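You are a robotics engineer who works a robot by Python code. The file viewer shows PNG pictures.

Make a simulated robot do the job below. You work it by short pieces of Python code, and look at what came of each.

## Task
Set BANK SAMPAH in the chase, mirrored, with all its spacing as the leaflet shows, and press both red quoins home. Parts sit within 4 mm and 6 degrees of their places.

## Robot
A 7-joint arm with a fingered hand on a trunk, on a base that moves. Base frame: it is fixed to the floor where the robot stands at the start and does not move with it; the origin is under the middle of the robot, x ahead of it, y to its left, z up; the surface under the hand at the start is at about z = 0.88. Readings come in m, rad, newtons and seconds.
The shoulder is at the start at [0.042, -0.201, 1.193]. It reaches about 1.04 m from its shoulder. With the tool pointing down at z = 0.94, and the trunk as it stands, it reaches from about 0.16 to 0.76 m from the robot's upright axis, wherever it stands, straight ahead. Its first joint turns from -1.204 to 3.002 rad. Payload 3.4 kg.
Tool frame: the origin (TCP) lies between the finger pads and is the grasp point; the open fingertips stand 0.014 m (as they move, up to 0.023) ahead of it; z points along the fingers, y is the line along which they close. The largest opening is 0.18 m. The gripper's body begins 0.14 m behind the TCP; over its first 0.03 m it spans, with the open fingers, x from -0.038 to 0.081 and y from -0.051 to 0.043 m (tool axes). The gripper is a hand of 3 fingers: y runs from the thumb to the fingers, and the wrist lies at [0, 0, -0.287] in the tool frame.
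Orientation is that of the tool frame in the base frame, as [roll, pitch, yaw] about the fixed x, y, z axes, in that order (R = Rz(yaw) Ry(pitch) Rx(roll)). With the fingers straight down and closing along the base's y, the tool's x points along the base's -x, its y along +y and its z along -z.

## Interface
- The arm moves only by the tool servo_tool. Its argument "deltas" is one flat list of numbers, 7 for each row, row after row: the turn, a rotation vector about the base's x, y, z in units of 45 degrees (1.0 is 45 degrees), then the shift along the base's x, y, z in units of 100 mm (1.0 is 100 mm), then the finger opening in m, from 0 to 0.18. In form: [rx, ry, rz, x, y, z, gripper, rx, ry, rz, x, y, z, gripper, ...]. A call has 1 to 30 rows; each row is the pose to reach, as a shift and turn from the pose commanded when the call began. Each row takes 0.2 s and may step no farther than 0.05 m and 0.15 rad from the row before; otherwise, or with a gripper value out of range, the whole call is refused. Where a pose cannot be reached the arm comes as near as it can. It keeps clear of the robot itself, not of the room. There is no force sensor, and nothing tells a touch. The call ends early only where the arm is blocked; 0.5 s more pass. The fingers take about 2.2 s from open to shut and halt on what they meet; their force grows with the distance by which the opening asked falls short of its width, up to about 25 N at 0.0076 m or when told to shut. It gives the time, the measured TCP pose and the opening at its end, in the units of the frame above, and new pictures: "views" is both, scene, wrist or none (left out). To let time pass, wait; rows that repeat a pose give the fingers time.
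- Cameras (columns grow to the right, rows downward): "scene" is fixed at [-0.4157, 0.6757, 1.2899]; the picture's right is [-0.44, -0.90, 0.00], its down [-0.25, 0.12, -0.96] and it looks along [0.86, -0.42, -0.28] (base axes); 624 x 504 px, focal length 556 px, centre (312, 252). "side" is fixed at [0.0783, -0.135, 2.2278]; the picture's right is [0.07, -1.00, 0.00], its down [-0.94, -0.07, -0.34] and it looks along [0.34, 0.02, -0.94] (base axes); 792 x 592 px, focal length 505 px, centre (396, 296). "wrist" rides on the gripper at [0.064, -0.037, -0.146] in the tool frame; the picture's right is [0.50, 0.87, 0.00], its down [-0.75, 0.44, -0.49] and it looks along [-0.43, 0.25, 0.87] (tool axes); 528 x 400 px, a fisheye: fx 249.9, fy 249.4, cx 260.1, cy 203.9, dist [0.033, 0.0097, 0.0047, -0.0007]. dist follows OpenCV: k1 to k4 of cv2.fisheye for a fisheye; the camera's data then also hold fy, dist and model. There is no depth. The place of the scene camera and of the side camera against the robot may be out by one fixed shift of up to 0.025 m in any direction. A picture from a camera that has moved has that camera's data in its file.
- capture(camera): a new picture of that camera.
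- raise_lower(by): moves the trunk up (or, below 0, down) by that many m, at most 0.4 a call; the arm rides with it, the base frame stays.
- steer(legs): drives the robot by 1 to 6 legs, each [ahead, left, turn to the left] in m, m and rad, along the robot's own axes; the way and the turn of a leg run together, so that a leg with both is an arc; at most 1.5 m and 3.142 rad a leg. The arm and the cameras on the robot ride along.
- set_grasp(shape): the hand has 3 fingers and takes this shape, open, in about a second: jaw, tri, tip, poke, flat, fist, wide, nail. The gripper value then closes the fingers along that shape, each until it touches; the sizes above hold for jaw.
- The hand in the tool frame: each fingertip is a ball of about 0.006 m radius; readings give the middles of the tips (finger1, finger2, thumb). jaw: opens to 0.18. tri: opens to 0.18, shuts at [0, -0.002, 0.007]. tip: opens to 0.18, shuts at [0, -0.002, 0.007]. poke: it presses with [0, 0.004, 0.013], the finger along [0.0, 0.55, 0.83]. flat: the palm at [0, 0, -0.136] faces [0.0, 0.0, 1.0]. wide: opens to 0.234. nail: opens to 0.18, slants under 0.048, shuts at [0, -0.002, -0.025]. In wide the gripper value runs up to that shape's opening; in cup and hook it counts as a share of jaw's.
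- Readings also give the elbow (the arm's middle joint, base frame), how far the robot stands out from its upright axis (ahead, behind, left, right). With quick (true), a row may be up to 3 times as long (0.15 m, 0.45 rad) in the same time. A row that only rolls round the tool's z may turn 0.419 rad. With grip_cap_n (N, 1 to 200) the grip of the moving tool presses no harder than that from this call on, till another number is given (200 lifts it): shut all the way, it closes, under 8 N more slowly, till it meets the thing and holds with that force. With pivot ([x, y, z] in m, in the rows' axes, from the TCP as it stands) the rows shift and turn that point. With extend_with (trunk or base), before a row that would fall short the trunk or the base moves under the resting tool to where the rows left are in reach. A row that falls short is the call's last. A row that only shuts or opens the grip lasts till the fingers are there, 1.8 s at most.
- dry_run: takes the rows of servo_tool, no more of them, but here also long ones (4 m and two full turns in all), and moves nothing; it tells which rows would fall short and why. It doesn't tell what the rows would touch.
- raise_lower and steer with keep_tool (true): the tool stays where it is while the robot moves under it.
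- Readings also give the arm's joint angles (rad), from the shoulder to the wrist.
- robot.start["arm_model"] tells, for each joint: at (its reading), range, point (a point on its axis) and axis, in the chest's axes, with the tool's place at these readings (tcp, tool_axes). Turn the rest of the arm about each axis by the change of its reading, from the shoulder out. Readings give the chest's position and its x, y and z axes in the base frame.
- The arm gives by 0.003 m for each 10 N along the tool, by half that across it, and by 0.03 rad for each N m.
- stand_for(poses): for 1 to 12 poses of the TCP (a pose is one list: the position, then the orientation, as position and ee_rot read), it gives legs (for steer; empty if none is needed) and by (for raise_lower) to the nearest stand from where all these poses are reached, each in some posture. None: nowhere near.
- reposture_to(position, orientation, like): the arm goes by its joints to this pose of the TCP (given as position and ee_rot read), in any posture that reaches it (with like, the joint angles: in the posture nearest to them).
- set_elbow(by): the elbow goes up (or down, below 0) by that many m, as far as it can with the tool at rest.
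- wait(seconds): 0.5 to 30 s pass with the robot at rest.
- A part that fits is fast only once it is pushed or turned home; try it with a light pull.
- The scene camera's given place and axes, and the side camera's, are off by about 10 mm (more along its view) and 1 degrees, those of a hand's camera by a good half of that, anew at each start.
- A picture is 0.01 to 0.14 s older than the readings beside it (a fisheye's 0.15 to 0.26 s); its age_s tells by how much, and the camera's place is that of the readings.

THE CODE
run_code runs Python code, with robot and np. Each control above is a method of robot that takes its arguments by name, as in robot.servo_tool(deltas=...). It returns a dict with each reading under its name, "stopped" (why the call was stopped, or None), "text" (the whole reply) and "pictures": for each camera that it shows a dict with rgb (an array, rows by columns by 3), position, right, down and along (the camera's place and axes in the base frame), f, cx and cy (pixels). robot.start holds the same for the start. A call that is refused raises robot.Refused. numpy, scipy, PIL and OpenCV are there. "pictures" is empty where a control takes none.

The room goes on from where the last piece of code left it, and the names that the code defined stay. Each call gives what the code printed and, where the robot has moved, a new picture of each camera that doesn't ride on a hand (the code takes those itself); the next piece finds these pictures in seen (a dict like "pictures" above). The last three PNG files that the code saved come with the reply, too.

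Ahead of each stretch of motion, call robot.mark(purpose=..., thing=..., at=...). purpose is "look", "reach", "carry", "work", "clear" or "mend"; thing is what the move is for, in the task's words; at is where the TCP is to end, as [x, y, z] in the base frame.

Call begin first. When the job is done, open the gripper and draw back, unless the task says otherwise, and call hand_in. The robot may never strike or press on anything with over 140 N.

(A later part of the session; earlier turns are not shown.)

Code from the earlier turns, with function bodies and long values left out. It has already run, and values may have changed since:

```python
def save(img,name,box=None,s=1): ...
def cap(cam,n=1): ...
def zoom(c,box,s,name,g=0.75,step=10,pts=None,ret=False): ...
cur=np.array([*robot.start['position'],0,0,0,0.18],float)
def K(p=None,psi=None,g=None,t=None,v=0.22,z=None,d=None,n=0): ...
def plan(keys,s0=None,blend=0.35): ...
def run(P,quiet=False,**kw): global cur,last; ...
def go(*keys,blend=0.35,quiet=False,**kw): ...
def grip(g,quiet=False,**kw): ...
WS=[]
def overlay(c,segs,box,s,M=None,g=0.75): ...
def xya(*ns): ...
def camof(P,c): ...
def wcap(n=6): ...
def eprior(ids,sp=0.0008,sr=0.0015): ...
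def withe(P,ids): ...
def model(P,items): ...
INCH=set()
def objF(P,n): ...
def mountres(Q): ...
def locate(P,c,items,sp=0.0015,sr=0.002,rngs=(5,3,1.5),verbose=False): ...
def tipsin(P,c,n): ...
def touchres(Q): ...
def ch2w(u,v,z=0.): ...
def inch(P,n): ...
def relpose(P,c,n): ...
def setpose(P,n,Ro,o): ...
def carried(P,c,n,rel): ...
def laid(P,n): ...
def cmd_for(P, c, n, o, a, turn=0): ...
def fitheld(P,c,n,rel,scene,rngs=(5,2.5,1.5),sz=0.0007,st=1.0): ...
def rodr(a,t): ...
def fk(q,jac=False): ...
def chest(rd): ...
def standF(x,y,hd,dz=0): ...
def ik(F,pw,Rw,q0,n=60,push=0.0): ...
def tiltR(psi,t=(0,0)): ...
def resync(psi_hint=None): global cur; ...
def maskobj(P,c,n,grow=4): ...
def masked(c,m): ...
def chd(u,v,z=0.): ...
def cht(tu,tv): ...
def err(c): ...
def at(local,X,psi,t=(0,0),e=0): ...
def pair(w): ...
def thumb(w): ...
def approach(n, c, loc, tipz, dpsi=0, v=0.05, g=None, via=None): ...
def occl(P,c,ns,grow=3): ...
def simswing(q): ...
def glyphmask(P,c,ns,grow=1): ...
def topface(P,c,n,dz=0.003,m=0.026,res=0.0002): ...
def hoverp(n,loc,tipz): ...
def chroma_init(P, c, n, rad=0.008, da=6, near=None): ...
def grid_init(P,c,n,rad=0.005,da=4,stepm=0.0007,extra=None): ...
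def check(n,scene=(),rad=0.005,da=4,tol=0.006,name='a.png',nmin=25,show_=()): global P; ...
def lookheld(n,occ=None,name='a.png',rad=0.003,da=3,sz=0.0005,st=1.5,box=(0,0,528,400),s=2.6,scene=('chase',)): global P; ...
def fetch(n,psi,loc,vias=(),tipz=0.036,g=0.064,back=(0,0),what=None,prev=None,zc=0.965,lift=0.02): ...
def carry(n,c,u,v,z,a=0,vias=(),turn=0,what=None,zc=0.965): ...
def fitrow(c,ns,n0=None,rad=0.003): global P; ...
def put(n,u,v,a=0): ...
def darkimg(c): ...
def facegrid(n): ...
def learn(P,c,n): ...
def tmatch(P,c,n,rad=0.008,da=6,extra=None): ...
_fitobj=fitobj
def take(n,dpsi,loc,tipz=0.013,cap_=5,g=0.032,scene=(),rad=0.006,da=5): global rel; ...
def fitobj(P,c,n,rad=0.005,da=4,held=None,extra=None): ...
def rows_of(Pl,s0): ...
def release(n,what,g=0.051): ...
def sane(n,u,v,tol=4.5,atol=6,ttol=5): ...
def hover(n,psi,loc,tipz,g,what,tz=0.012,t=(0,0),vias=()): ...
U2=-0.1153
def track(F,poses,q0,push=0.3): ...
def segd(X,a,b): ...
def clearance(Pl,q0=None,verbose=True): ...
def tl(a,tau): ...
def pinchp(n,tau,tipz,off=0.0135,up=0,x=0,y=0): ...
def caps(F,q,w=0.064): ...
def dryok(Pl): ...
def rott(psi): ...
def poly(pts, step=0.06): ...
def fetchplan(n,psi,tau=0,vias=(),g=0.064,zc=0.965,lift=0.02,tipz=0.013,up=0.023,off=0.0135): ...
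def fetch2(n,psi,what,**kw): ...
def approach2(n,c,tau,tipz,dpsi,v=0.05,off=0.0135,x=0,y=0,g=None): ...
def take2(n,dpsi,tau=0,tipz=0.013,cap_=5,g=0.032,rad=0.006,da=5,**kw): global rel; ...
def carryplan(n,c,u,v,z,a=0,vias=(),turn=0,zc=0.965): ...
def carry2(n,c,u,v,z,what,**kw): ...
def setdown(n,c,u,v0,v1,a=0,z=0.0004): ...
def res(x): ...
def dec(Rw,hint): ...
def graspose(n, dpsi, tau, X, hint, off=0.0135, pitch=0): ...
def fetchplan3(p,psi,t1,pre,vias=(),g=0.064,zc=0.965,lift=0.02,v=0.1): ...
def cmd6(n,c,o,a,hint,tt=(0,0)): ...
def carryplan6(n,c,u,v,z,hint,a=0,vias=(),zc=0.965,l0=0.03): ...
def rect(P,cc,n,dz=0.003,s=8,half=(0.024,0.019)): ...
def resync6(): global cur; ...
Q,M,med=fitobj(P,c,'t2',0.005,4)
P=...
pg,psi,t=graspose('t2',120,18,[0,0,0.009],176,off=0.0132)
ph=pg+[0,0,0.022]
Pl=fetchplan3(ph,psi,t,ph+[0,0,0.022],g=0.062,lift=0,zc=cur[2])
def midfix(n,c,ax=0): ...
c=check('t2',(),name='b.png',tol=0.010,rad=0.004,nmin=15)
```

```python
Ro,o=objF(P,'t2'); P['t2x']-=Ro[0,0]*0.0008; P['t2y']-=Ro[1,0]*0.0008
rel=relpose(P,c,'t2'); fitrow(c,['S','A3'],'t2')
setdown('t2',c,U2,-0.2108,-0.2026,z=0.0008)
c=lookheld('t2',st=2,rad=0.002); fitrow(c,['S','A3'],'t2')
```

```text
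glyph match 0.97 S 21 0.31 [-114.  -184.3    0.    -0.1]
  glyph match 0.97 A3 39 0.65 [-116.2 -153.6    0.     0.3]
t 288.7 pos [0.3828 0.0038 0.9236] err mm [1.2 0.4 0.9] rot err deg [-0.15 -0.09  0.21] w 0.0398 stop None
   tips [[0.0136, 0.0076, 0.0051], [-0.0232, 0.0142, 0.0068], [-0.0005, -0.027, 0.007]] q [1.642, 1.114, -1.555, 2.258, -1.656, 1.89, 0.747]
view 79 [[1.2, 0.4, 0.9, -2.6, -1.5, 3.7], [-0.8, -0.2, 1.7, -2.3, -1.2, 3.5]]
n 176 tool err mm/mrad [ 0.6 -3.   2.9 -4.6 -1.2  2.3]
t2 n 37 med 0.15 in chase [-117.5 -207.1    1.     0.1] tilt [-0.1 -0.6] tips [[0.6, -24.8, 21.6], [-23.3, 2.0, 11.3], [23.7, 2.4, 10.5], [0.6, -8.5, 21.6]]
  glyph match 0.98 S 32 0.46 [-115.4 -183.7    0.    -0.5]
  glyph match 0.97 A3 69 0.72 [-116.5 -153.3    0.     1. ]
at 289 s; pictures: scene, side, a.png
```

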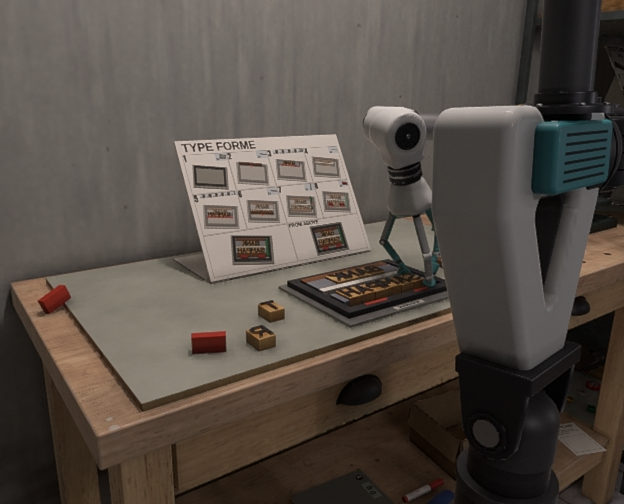

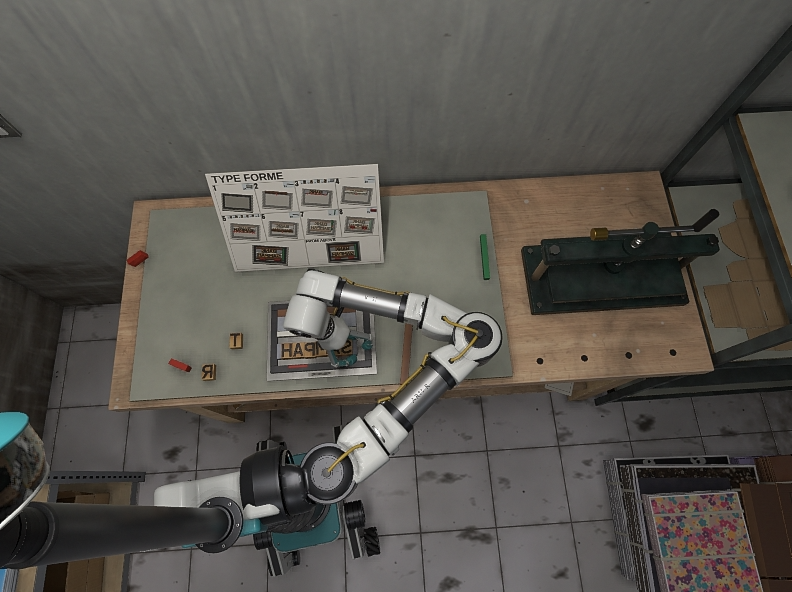

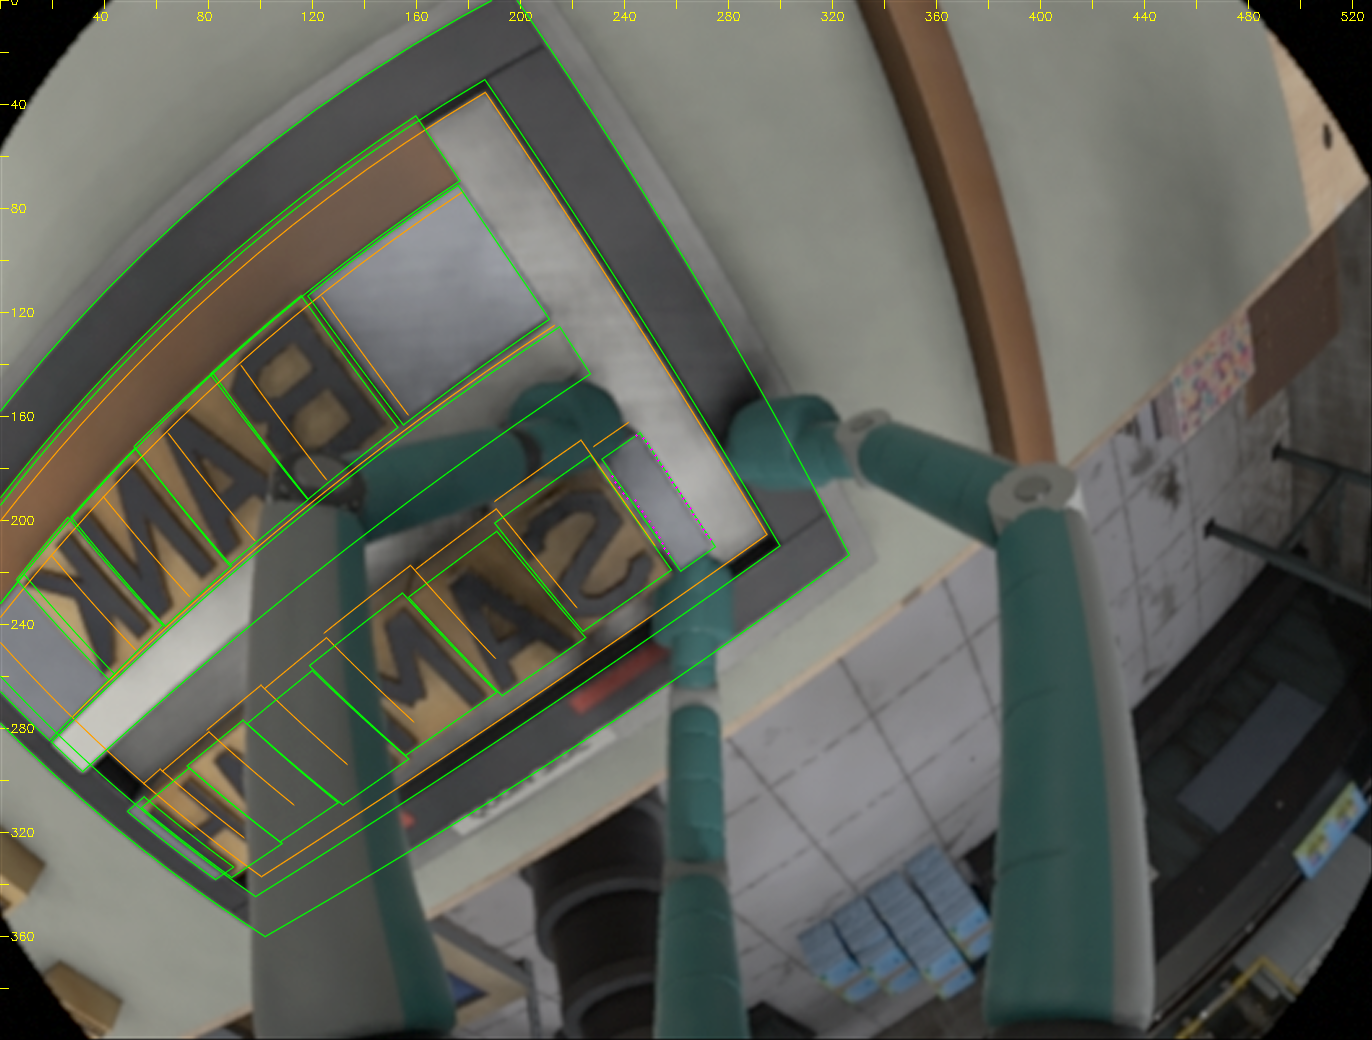

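```python
rel=relpose(P,c,'t2')
go(K(d=chd(0.0015,0.0040,-0.0003),v=0.02),blend=0.2)
c=lookheld('t2',st=2,rad=0.002); fitrow(c,['S','A3'],'t2')
```

```text
t 289.9 pos [0.3819 0.0097 0.9232] err mm [-0.6  2.1  0.8] rot err deg [-0.15 -0.09  0.1 ] w 0.0386 stop None
   tips [[0.0136, 0.0076, 0.0051], [-0.02, 0.0139, 0.0064], [-0.0005, -0.027, 0.007]] q [1.639, 1.096, -1.555, 2.255, -1.655, 1.89, 0.763]
view 80 [[-0.6, 2.1, 0.8, -2.6, -1.5, 1.7], [-2.2, -0.2, 0.3, -1.2, -1.3, 2.9]]
n 209 tool err mm/mrad [-1.   0.5  1.5 -6.4 -1.3  1.7]
t2 n 9 med 0.21 in chase [-115.  -199.8   -0.7   -9. ] tilt [-0.1 -0.6] tips [[2.4, -24.4, 21.7], [-23.2, -3.7, 12.5], [21.0, 6.1, 10.5], [-0.2, -8.2, 21.7]]
  glyph match 0.99 S 33 0.54 [-116.8 -183.2    0.    -1.6]
  glyph match 0.97 A3 78 0.3 [-116.5 -152.6    0.     0.9]
at 290 s; pictures: scene, side, a.png
```

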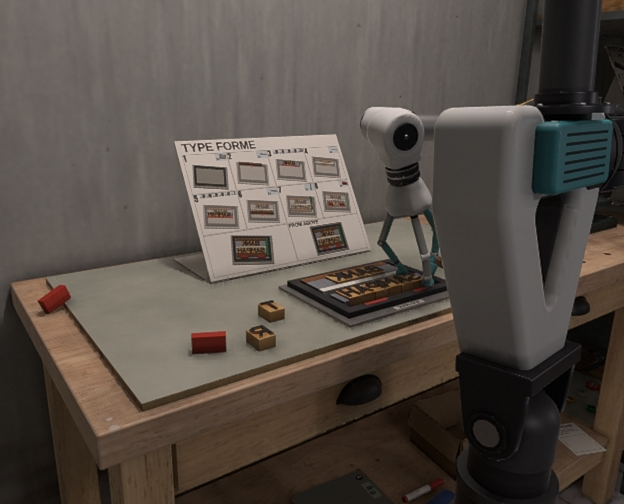

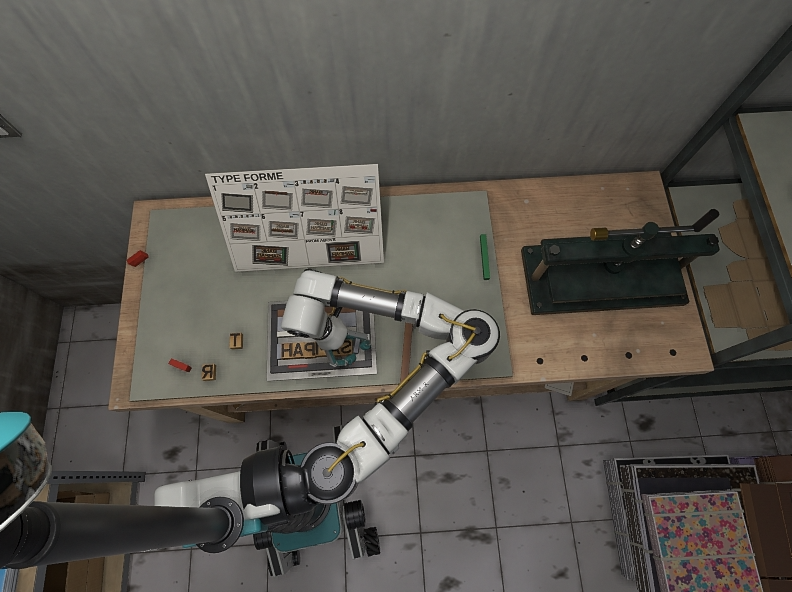

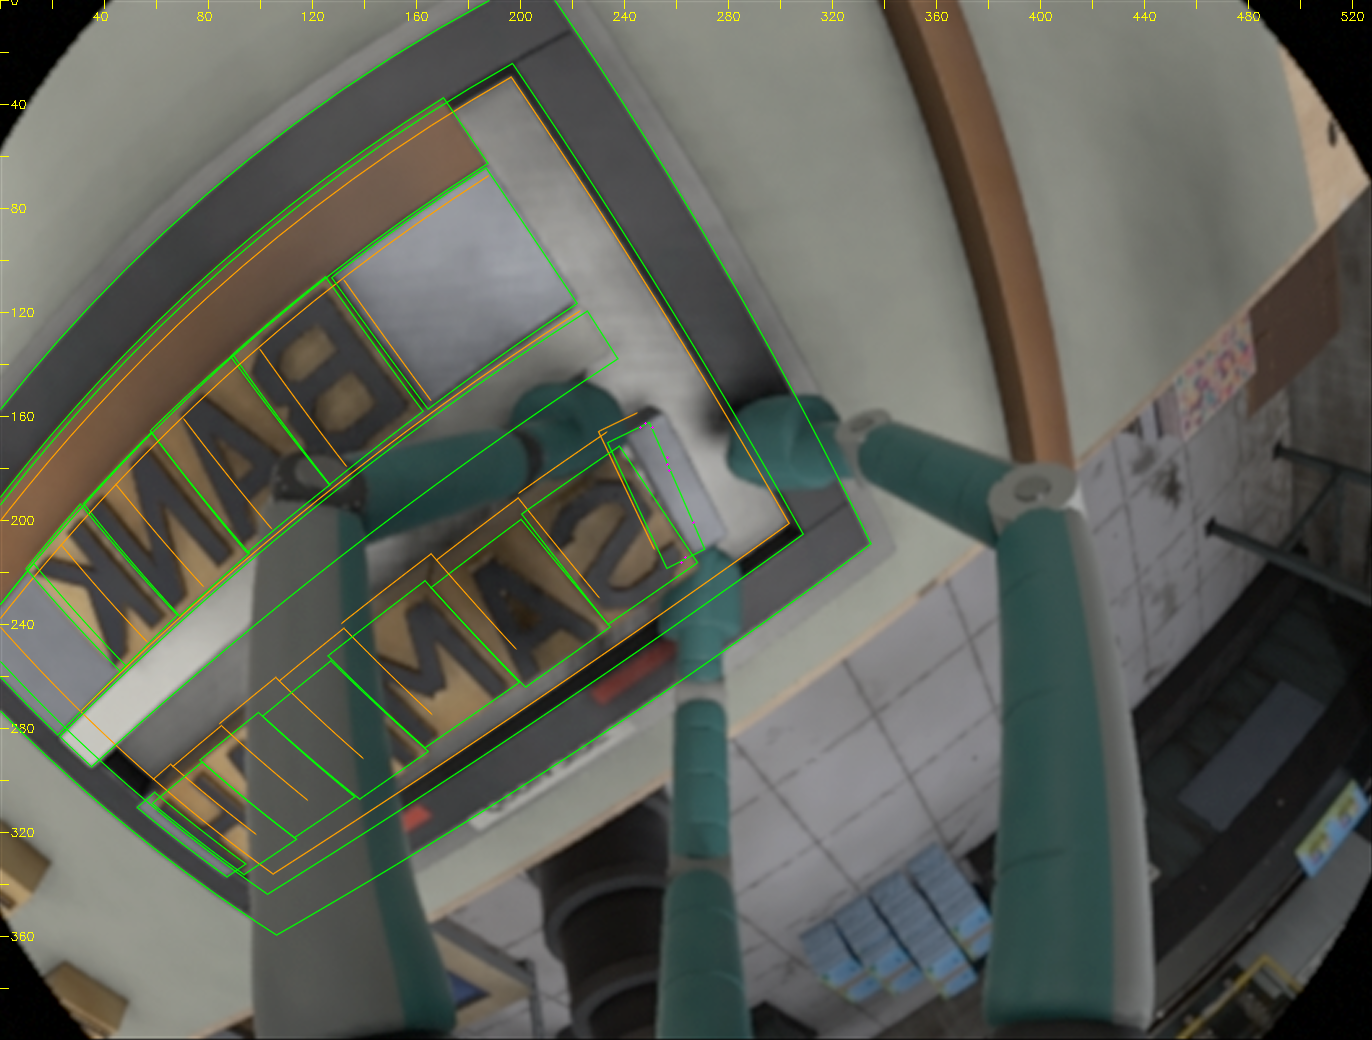

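```python
Q=dict(P); laid_=[Q.pop('t2'+k,None) for k in('z','t0','t1')]; INCH.add('t2')
put_=ch2w(-0.113,-0.207); Q['t2x'],Q['t2y']=put_[:2]; Q['t2a_']=P['ca']-5
Q,M,med=_fitobj(Q,c,'t2',0.003,5); print(len(M),med,inch(Q,'t2'),tipsin(Q,c,'t2').tolist(),tipsin(Q,c,'chase').tolist())
save(overlay(camof(Q,c),model(Q,['t2','S'])[0],(190,130,330,250),8,M),'a.png')
zoom(c,(190,130,330,250),8,'b.png')
```

```text
29 0.06864879310209616 [-115.9 -206.4    0.    -4.5] [[0.6, -17.7, 21.0], [-23.3, 4.9, 11.6], [21.6, 11.2, 10.0], [-0.8, -1.4, 21.0]] [[-116.7, -224.2, 923.9], [-138.7, -199.7, 914.5], [-93.5, -197.0, 912.9], [-116.7, -207.8, 923.9]]
at 290 s; pictures: a.png, b.png
```

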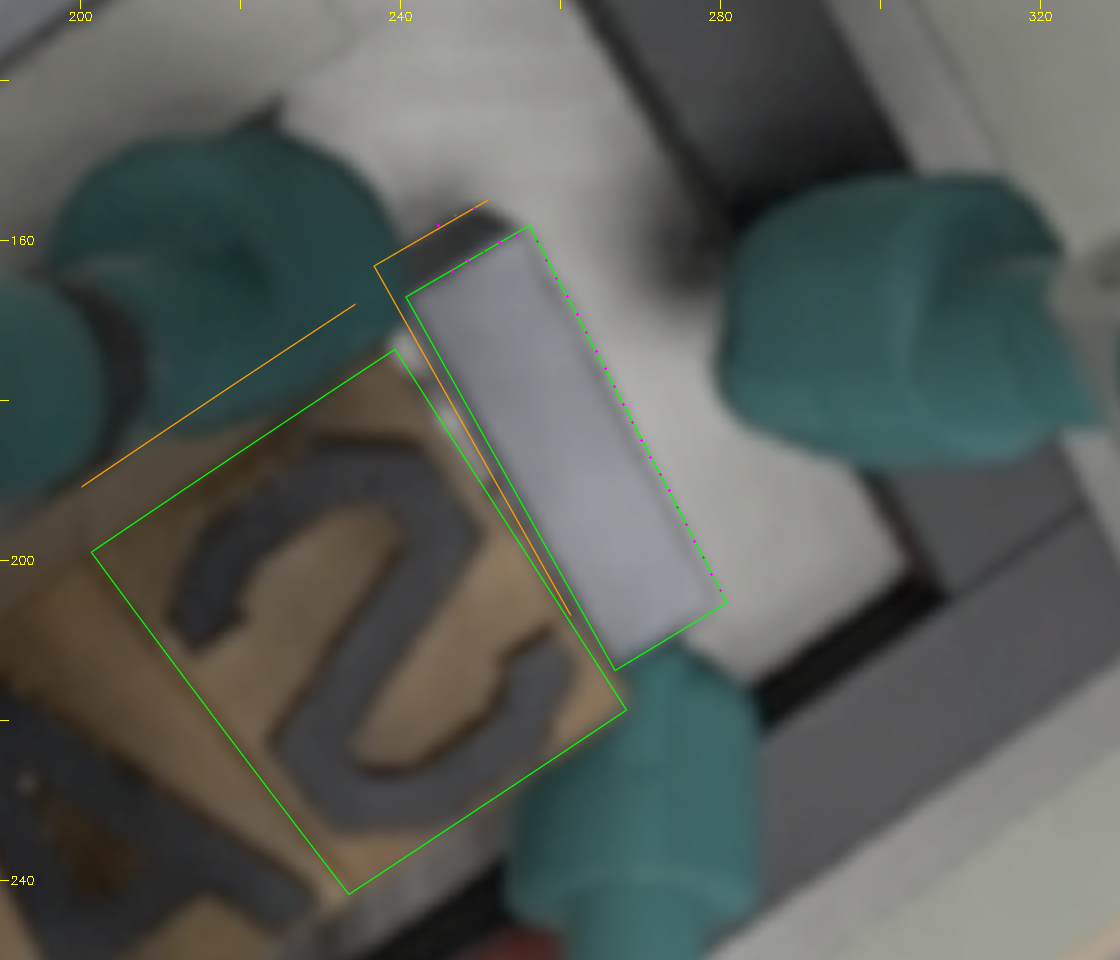

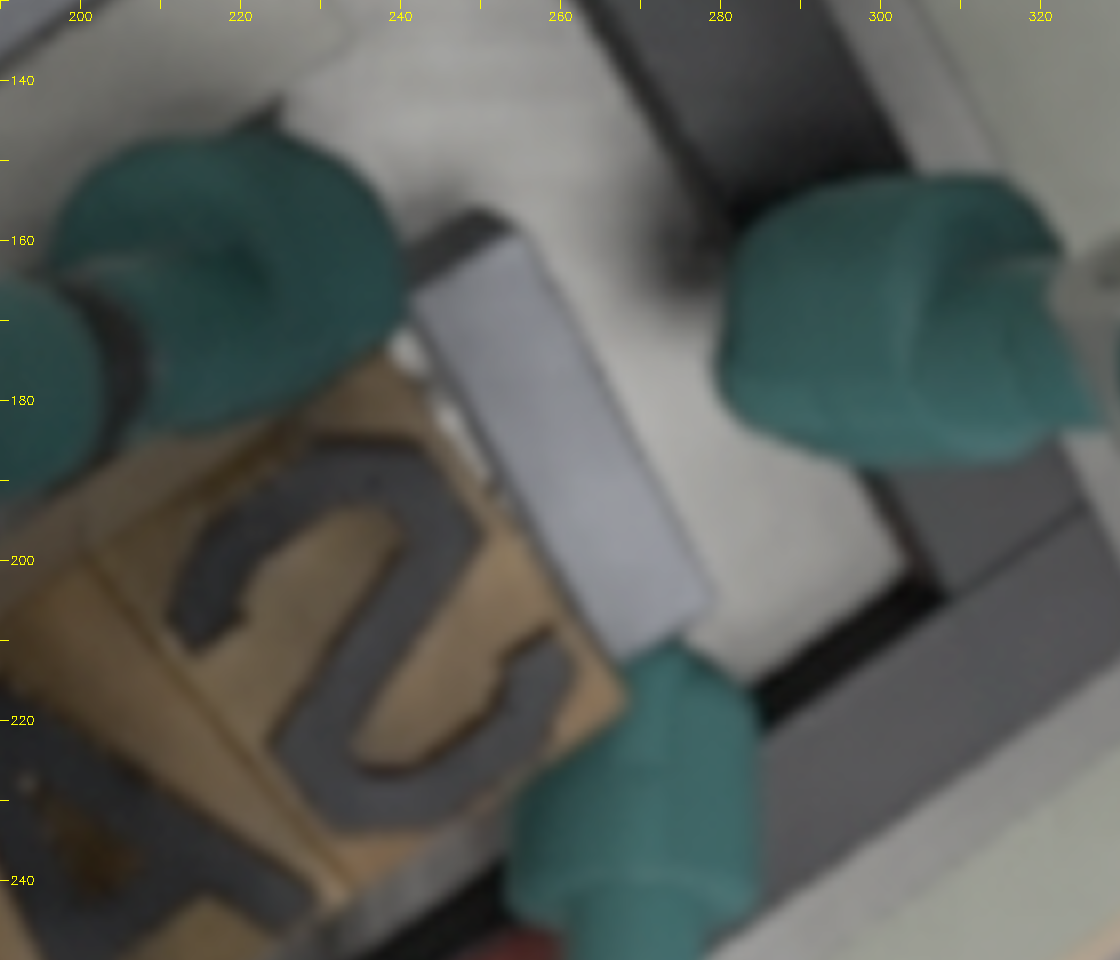

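```python
P=Q
for cc in WS:
    if 'cmd' in cc and cc['cmd'][6]<0.030: print(cc['id'],np.round(cc['cmd'],4),cc['rd']['grip_width'],cc['rd']['fingertips'])
for i in (42,43,44):
    print(i,tipsin(P,WS[i],'chase').tolist())
save(np.hstack([zoom(WS[41],(170,110,370,290),3.5,None,ret=True),zoom(WS[43],(170,110,370,290),3.5,None,ret=True)]),'a.png')
sc2=cap('scene',8); zoom(sc2,(360,200,460,300),10,'b.png')
```

```text
4 [ 0.5344 -0.2223  0.9085 95.6     0.      0.      0.    ] 0.0242 [[0.0112, 0.0082, 0.0078], [-0.0168, 0.0096, 0.0067], [-0.0005, -0.0223, 0.0082]]
5 [ 0.4553  0.101   0.9356 97.6895  0.      0.      0.    ] 0.0214 [[0.0036, 0.0069, 0.005], [-0.0061, 0.0062, 0.0047], [-0.0004, -0.0212, 0.0066]]
6 [ 0.4553  0.101   0.965  97.7     0.      0.      0.    ] 0.0225 [[0.0044, 0.0057, 0.0048], [-0.0068, 0.0067, 0.0053], [-0.0004, -0.0219, 0.0064]]
7 [ 0.451   0.1019  0.9206 99.3709  0.      0.      0.    ] 0.0225 [[0.0044, 0.0057, 0.0048], [-0.0068, 0.0067, 0.0053], [-0.0004, -0.0219, 0.0064]]
11 [ 0.4828 -0.1896  0.9098 -9.25    0.      0.      0.    ] 0.0414 [[0.0247, 0.013, 0.0074], [-0.0247, 0.0133, 0.007], [0.0001, -0.0249, 0.0073]]
12 [0.4161 0.1959 0.9346 7.7234 0.     0.     0.    ] 0.0408 [[0.024, 0.0143, 0.0071], [-0.0233, 0.0149, 0.0074], [-0.0006, -0.0245, 0.0075]]
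13 [0.417  0.1954 0.9154 7.7234 0.     0.     0.    ] 0.0408 [[0.024, 0.0143, 0.0071], [-0.0246, 0.0132, 0.007], [0.0, -0.024, 0.0073]]
16 [ 0.5951  0.5183  0.9136 68.2     0.      0.      0.    ] 0.0419 [[0.0184, 0.0105, 0.0075], [-0.0274, 0.0154, 0.0063], [0.0006, -0.0284, 0.0072]]
17 [ 0.5951  0.5183  0.9136 68.2     0.      0.      0.    ] 0.0419 [[0.0184, 0.0105, 0.0075], [-0.0274, 0.0154, 0.0063], [0.0006, -0.0284, 0.0072]]
18 [ 0.5951  0.5183  0.9136 68.2     0.      0.      0.    ] 0.0364 [[0.0087, 0.0056, 0.0069], [-0.0274, 0.0154, 0.0063], [0.0006, -0.0284, 0.0072]]
19 [  0.4245   0.1484   0.9445 128.0658   0.       0.       0.    ] 0.0289 [[-0.0029, -0.0013, 0.0046], [-0.0228, 0.0144, 0.0065], [0.0003, -0.0235, 0.0067]]
20 [  0.4281   0.1216   0.923  128.0658   0.       0.       0.    ] 0.0289 [[-0.0029, -0.0013, 0.0046], [-0.0228, 0.0144, 0.0065], [0.0003, -0.0235, 0.0067]]
23 [  0.2586   0.4914   0.9141 104.5      0.       0.       0.    ] 0.0193 [[0.0235, 0.0124, 0.0077], [-0.0239, 0.0135, 0.0074], [-0.0002, -0.0008, 0.0067]]
41 [  0.7368  -0.1342   0.9083 142.3      0.       0.       0.017 ] 0.0194 [[0.0094, 0.0077, 0.0055], [-0.0084, 0.0076, 0.006], [0.0005, -0.0157, 0.0067]]
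42 [ 0.3783  0.1071  0.9371 98.4594  0.      0.      0.017 ] 0.0186 [[0.0098, 0.0066, 0.0063], [-0.01, 0.0058, 0.0051], [0.0005, -0.0165, 0.0066]]
43 [ 0.3766  0.1112  0.9155 99.4508  0.      0.      0.017 ] 0.0187 [[0.011, 0.0058, 0.0055], [-0.01, 0.0058, 0.0051], [0.0005, -0.0165, 0.0066]]
42 [[-115.0, -117.5, 933.3], [-114.4, -97.7, 934.4], [-92.0, -107.9, 933.0], [-108.5, -107.6, 939.6]]
43 [[-114.2, -117.7, 910.8], [-114.8, -96.7, 911.2], [-92.2, -106.6, 909.6], [-108.7, -106.5, 916.3]]
44 [[-79.9, -154.2, 911.3], [-79.8, -48.7, 911.3], [12.1, -101.8, 931.6], [-48.7, -101.4, 925.5]]
at 290 s; pictures: a.png, b.png
```

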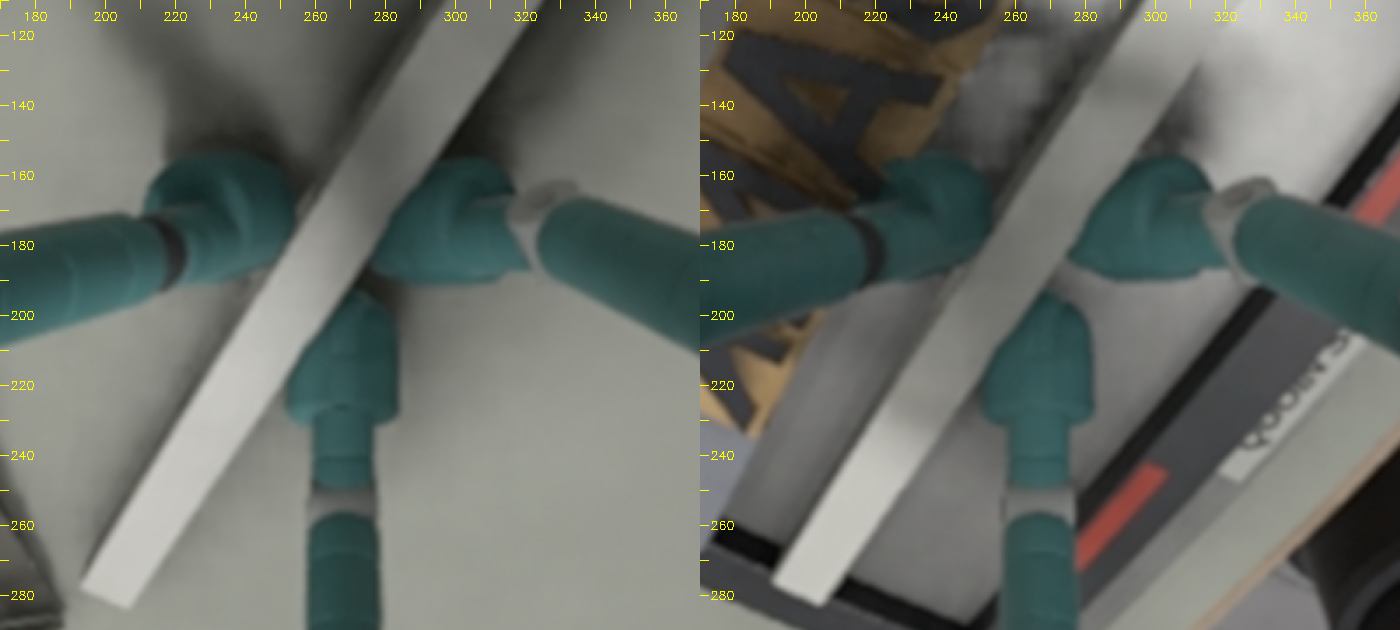

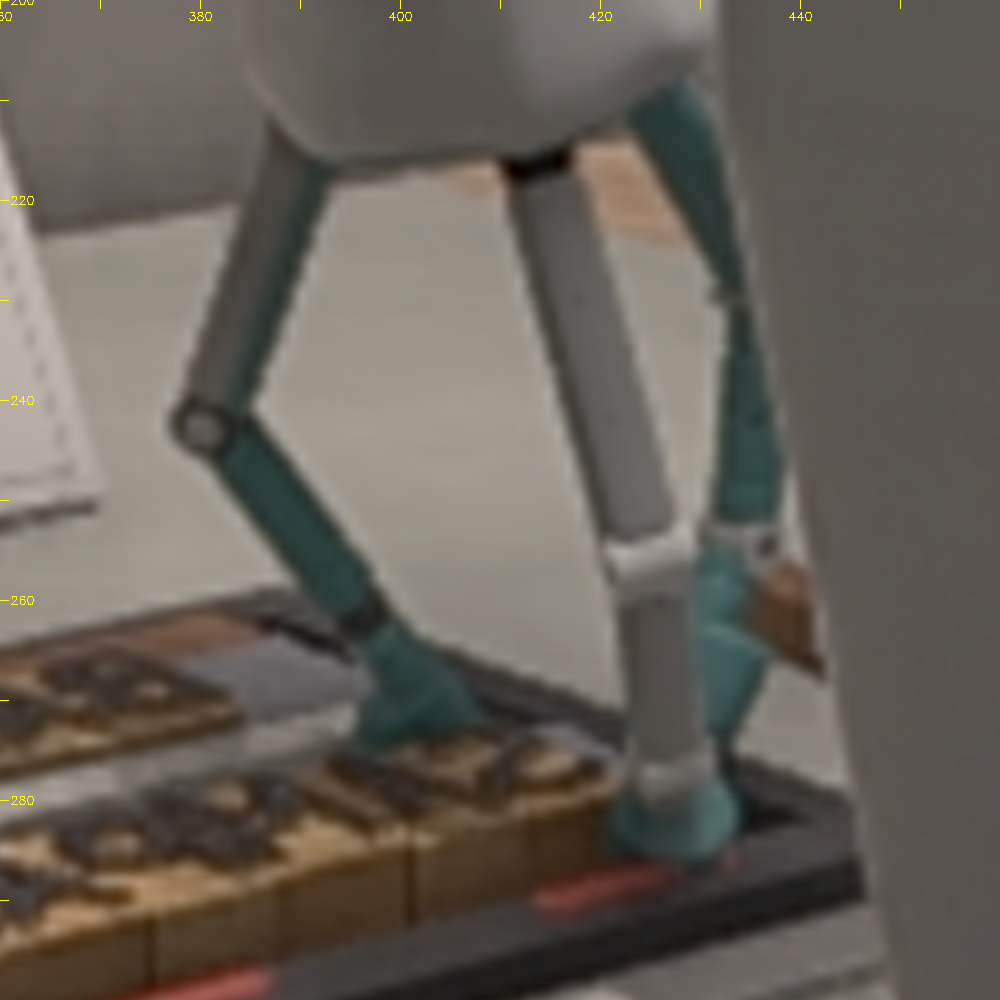

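```python
def barpose(n,dpsi,y,tipz,hint,x=0,up=0):
    Ro,o=objF(P,n); psi=(P[n+'a_']+dpsi-hint+180)%360-180+hint
    return o+Ro@np.array([x,y,tipz+0.0074+up]),psi
pg,psi=barpose('b2',120,0.005,0.011,119); ph=pg+[0,0,0.021]; print(pg,psi)
Pl=fetchplan3(ph,psi,np.zeros(2),np.r_[ph[:2],0.96],g=0.056,zc=0.96,lift=0.022)
pf=ch2w(-0.155,-0.107,0.03); Pl2=plan([K(z=0.96),K(np.r_[pf[:2],0.96],psi-81.3),K(pf)],s0=Pl[-1]); clearance(np.vstack([Pl,Pl2])); dryok(np.vstack([Pl,Pl2]))
release('t2','thin space (right end of row 2)',g=0.051)
Pl=fetchplan3(ph,psi,np.zeros(2),np.r_[ph[:2],0.96],g=0.056,zc=0.96,lift=0.022)
robot.mark(purpose='reach',thing='second brown bar',at=pg.tolist()); run(Pl)
c=wcap(); P=withe(P,[c['id']]); Q,M,med=fitobj(P,c,'b2',0.005,2); print(len(M),med,[round(float(Q[k]),4) for k in xya('b2')],tipsin(Q,c,'b2').tolist())
save(overlay(camof(Q,c),model(Q,['b2','chase','t2','S'])[0],(0,0,528,400),2.6,M),'a.png')
```

```text
[ 0.399  -0.1221  0.9124] 119.13697736962479
leaflet clearance 0.191 fing row 0 of 23; joint margin 0.09; end q [ 1.66  1.09 -1.52  2.35 -1.52  1.61  2.45] elbow [ 0.35 -0.25  1.2 ]
t 293.2 pos [ 0.4002 -0.1213  0.933 ] err mm [ 1.2  0.8 -0.4] rot err deg [-0.12 -0.03  0.3 ] w 0.0552 stop None
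   tips [[0.0299, 0.0167, 0.0069], [-0.0297, 0.0178, 0.0077], [0.0002, -0.034, 0.0072]] q [1.641, 1.707, -1.491, 2.138, -1.534, 1.642, 0.187]
view 81 [[1.2, 0.8, -0.4, -2.0, -0.5, 5.3], [-0.5, -0.9, -1.4, -2.0, -0.8, 7.8]]
48 0.2005674117517585 [0.4017, -0.1276, -1.0931] [[-2.2, -28.8, 32.2], [-33.4, 22.0, 31.3], [26.4, 22.6, 31.8], [-3.0, 5.5, 39.1]]
at 293 s; pictures: scene, side, a.png
```

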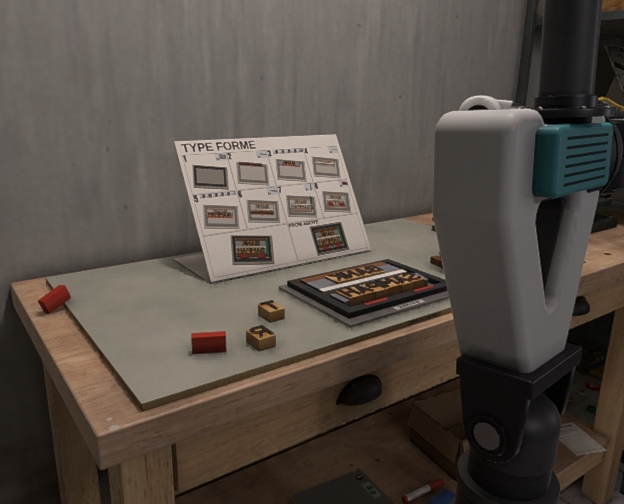

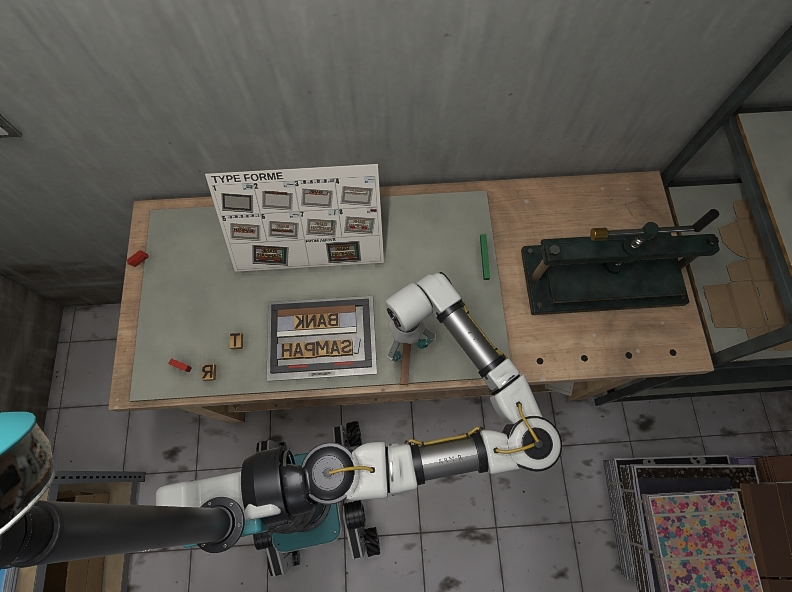

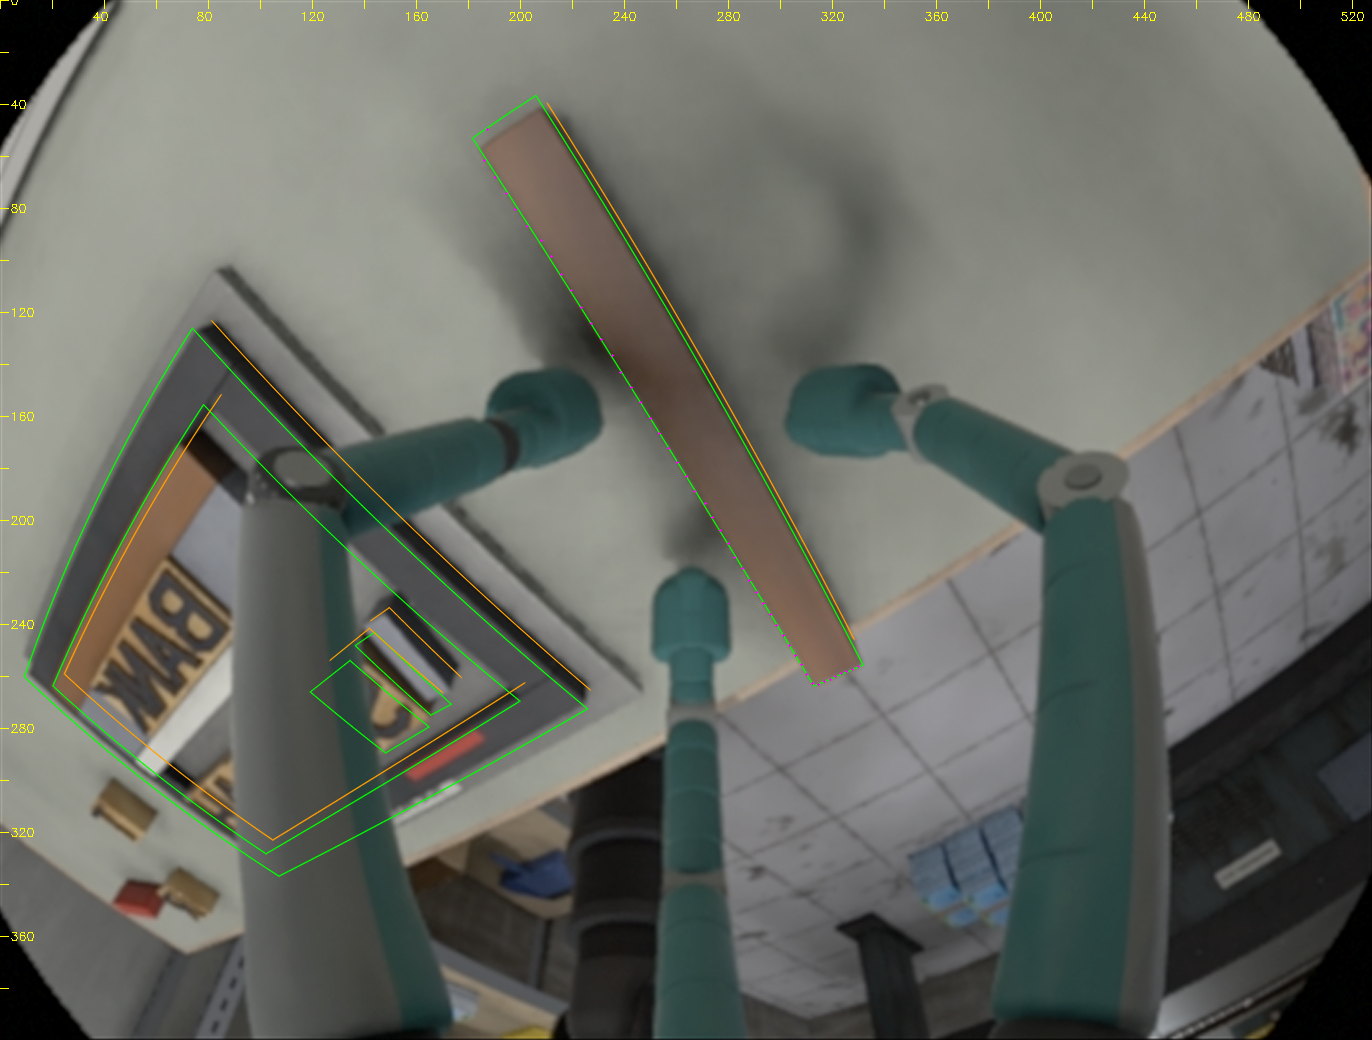

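```python
P=locate(P,occl(P,c,list(INCH),5),['chase'])
Q=dict(P); Q['t2x'],Q['t2y']=ch2w(-0.112,-0.212)[:2]; Q['t2a_']=P['ca']-6
Q,M,med=_fitobj(Q,c,'t2',0.005,8); print(len(M),med,inch(Q,'t2'))
save(overlay(camof(Q,c),model(Q,['t2','S'])[0],(110,210,210,300),10,M),'a.png')
sd=cap('side',10); sc2=cap('scene',10)
save(np.hstack([zoom(sd,(325,320,385,380),11,None,ret=True),zoom(sc2,(385,250,445,310),11,None,ret=True)]),'b.png')
zoom(c,(110,210,210,300),10,'c.png')
```

```text
n 172 tool err mm/mrad [-0.1 -0.8  3.1 -1.   0.8  4.9]
54 0.21517104106736792 [-112.9 -211.3    0.   -11.8]
at 293 s; pictures: a.png, b.png, c.png
```

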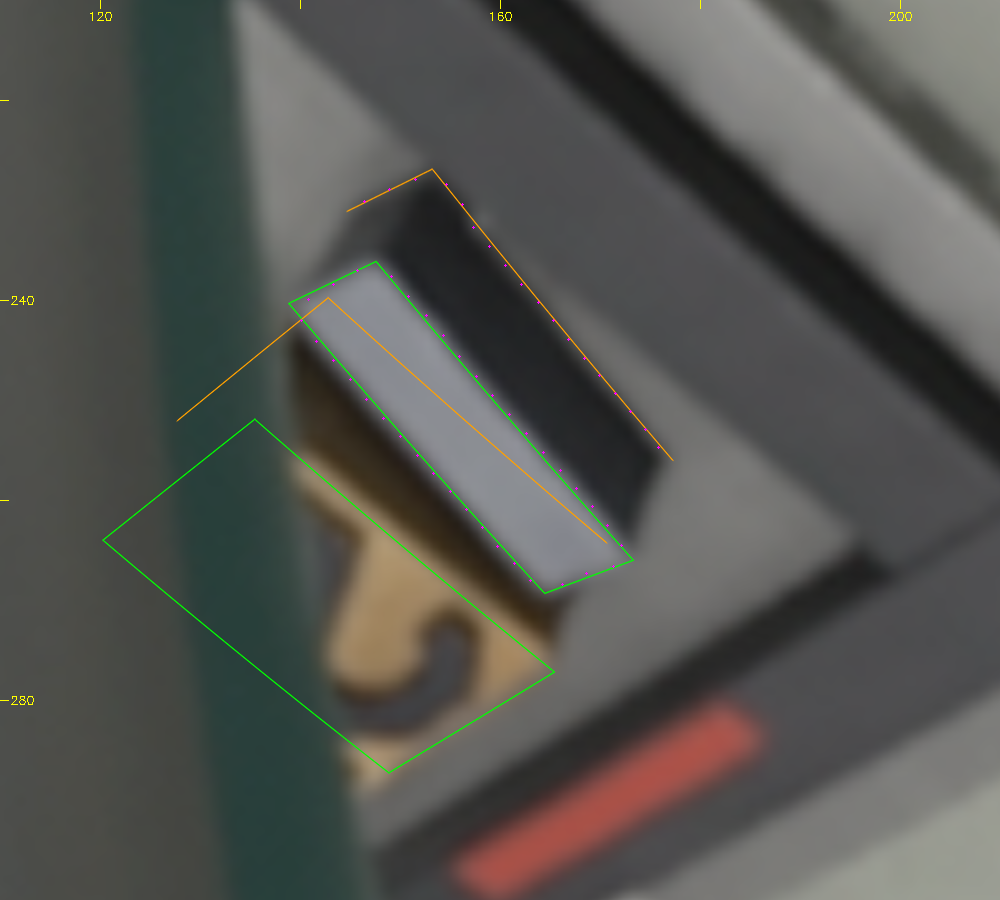

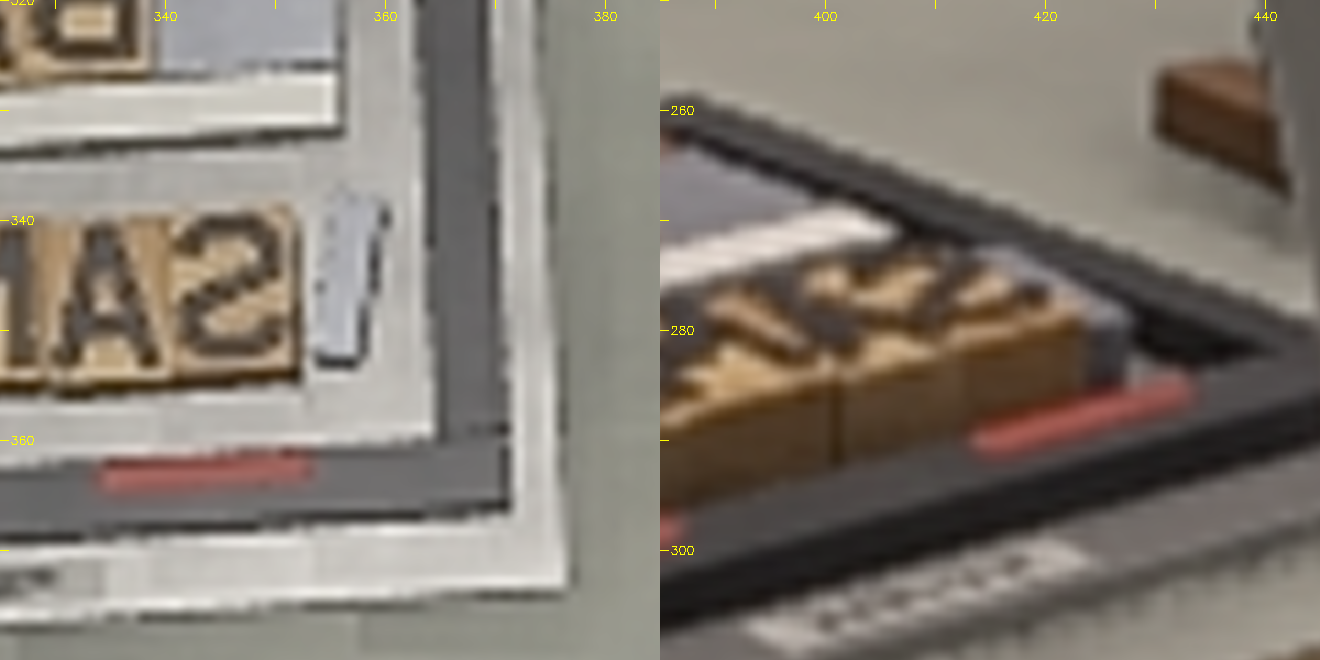

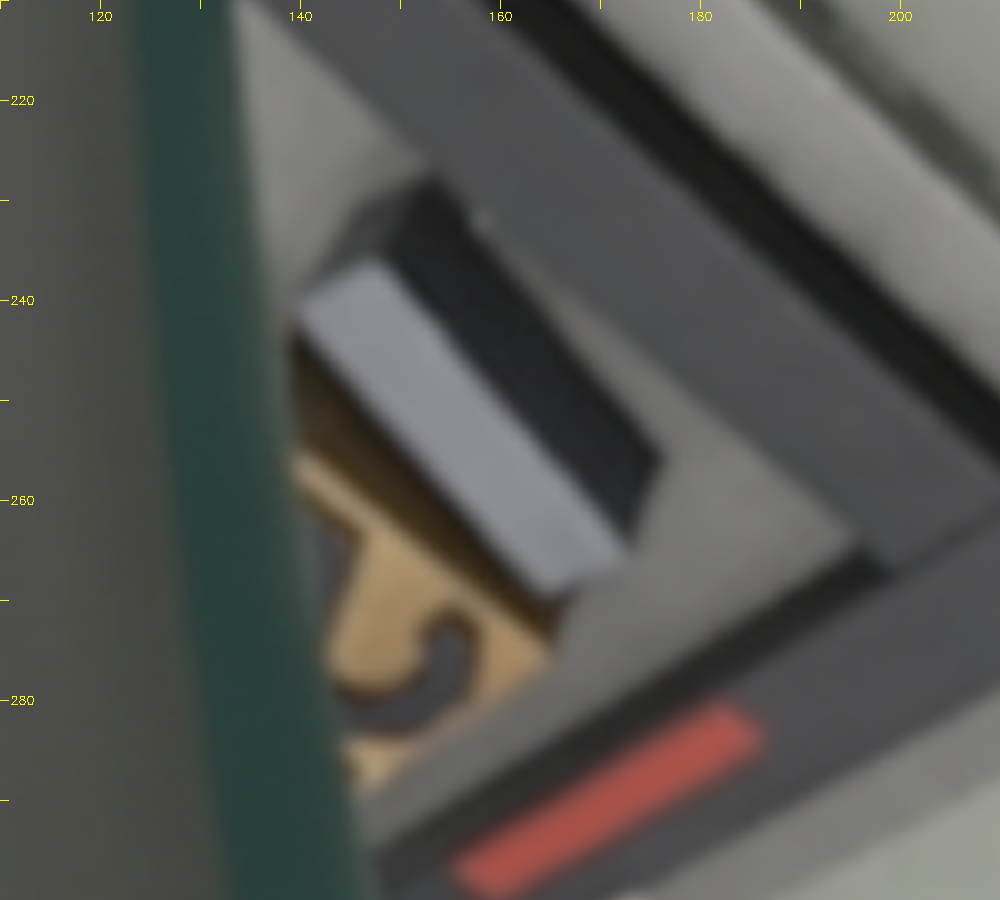

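```python
P=Q; cB=c
pg,psi,t=graspose('t2',120,18,[0,0,0.010],116,off=0.0168); ph=pg+[0,0,0.021]
Pl=plan([K(np.r_[cur[:2]*0.8+ph[:2]*0.2,0.955],psi,t=t*0.3,g=0.056,v=0.15),K(np.r_[ph[:2],0.957],t=t),K(ph,v=0.08)]); dryok(Pl); clearance(Pl)
robot.mark(purpose='mend',thing='thin space (right end of row 2)',at=pg.tolist()); run(Pl)
c=wcap(); P=withe(P,[c['id']]); P=locate(P,occl(P,c,list(INCH),5),['chase'])
Q,M,med=_fitobj(P,c,'t2',0.003,4); print(len(M),med,inch(Q,'t2'),tipsin(Q,c,'t2').tolist())
save(overlay(camof(Q,c),model(Q,['t2','S','wh','chase'])[0],(150,100,370,280),5,M),'a.png')
```

```text
leaflet clearance 0.191 fing row 5 of 6; joint margin 0.06; end q [ 1.64  1.15 -1.49  2.2  -1.58  1.95  0.85] elbow [ 0.34 -0.27  1.2 ]
t 294.9 pos [ 0.3874 -0.0065  0.9447] err mm [ 2.5  2.  -1.4] rot err deg [-0.09  0.05  0.13] w 0.0552 stop None
   tips [[0.0299, 0.0167, 0.0069], [-0.0297, 0.0178, 0.0077], [0.0002, -0.034, 0.0072]] q [1.634, 1.136, -1.508, 2.196, -1.595, 1.936, 0.862]
view 82 [[2.5, 2.0, -1.4, -1.6, 0.8, 2.2], [-0.6, 1.2, 1.2, -2.5, -0.6, 3.1]]
n 162 tool err mm/mrad [ 1.   1.6  1.1 -5.6  2.5  1.9]
41 0.19730030805349802 [-112.5 -211.3    0.   -11. ] [[0.3, -46.8, 48.6], [-29.8, 1.8, 31.8], [30.0, 1.2, 32.2], [0.3, -12.1, 44.3]]
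at 295 s; pictures: scene, side, a.png
```

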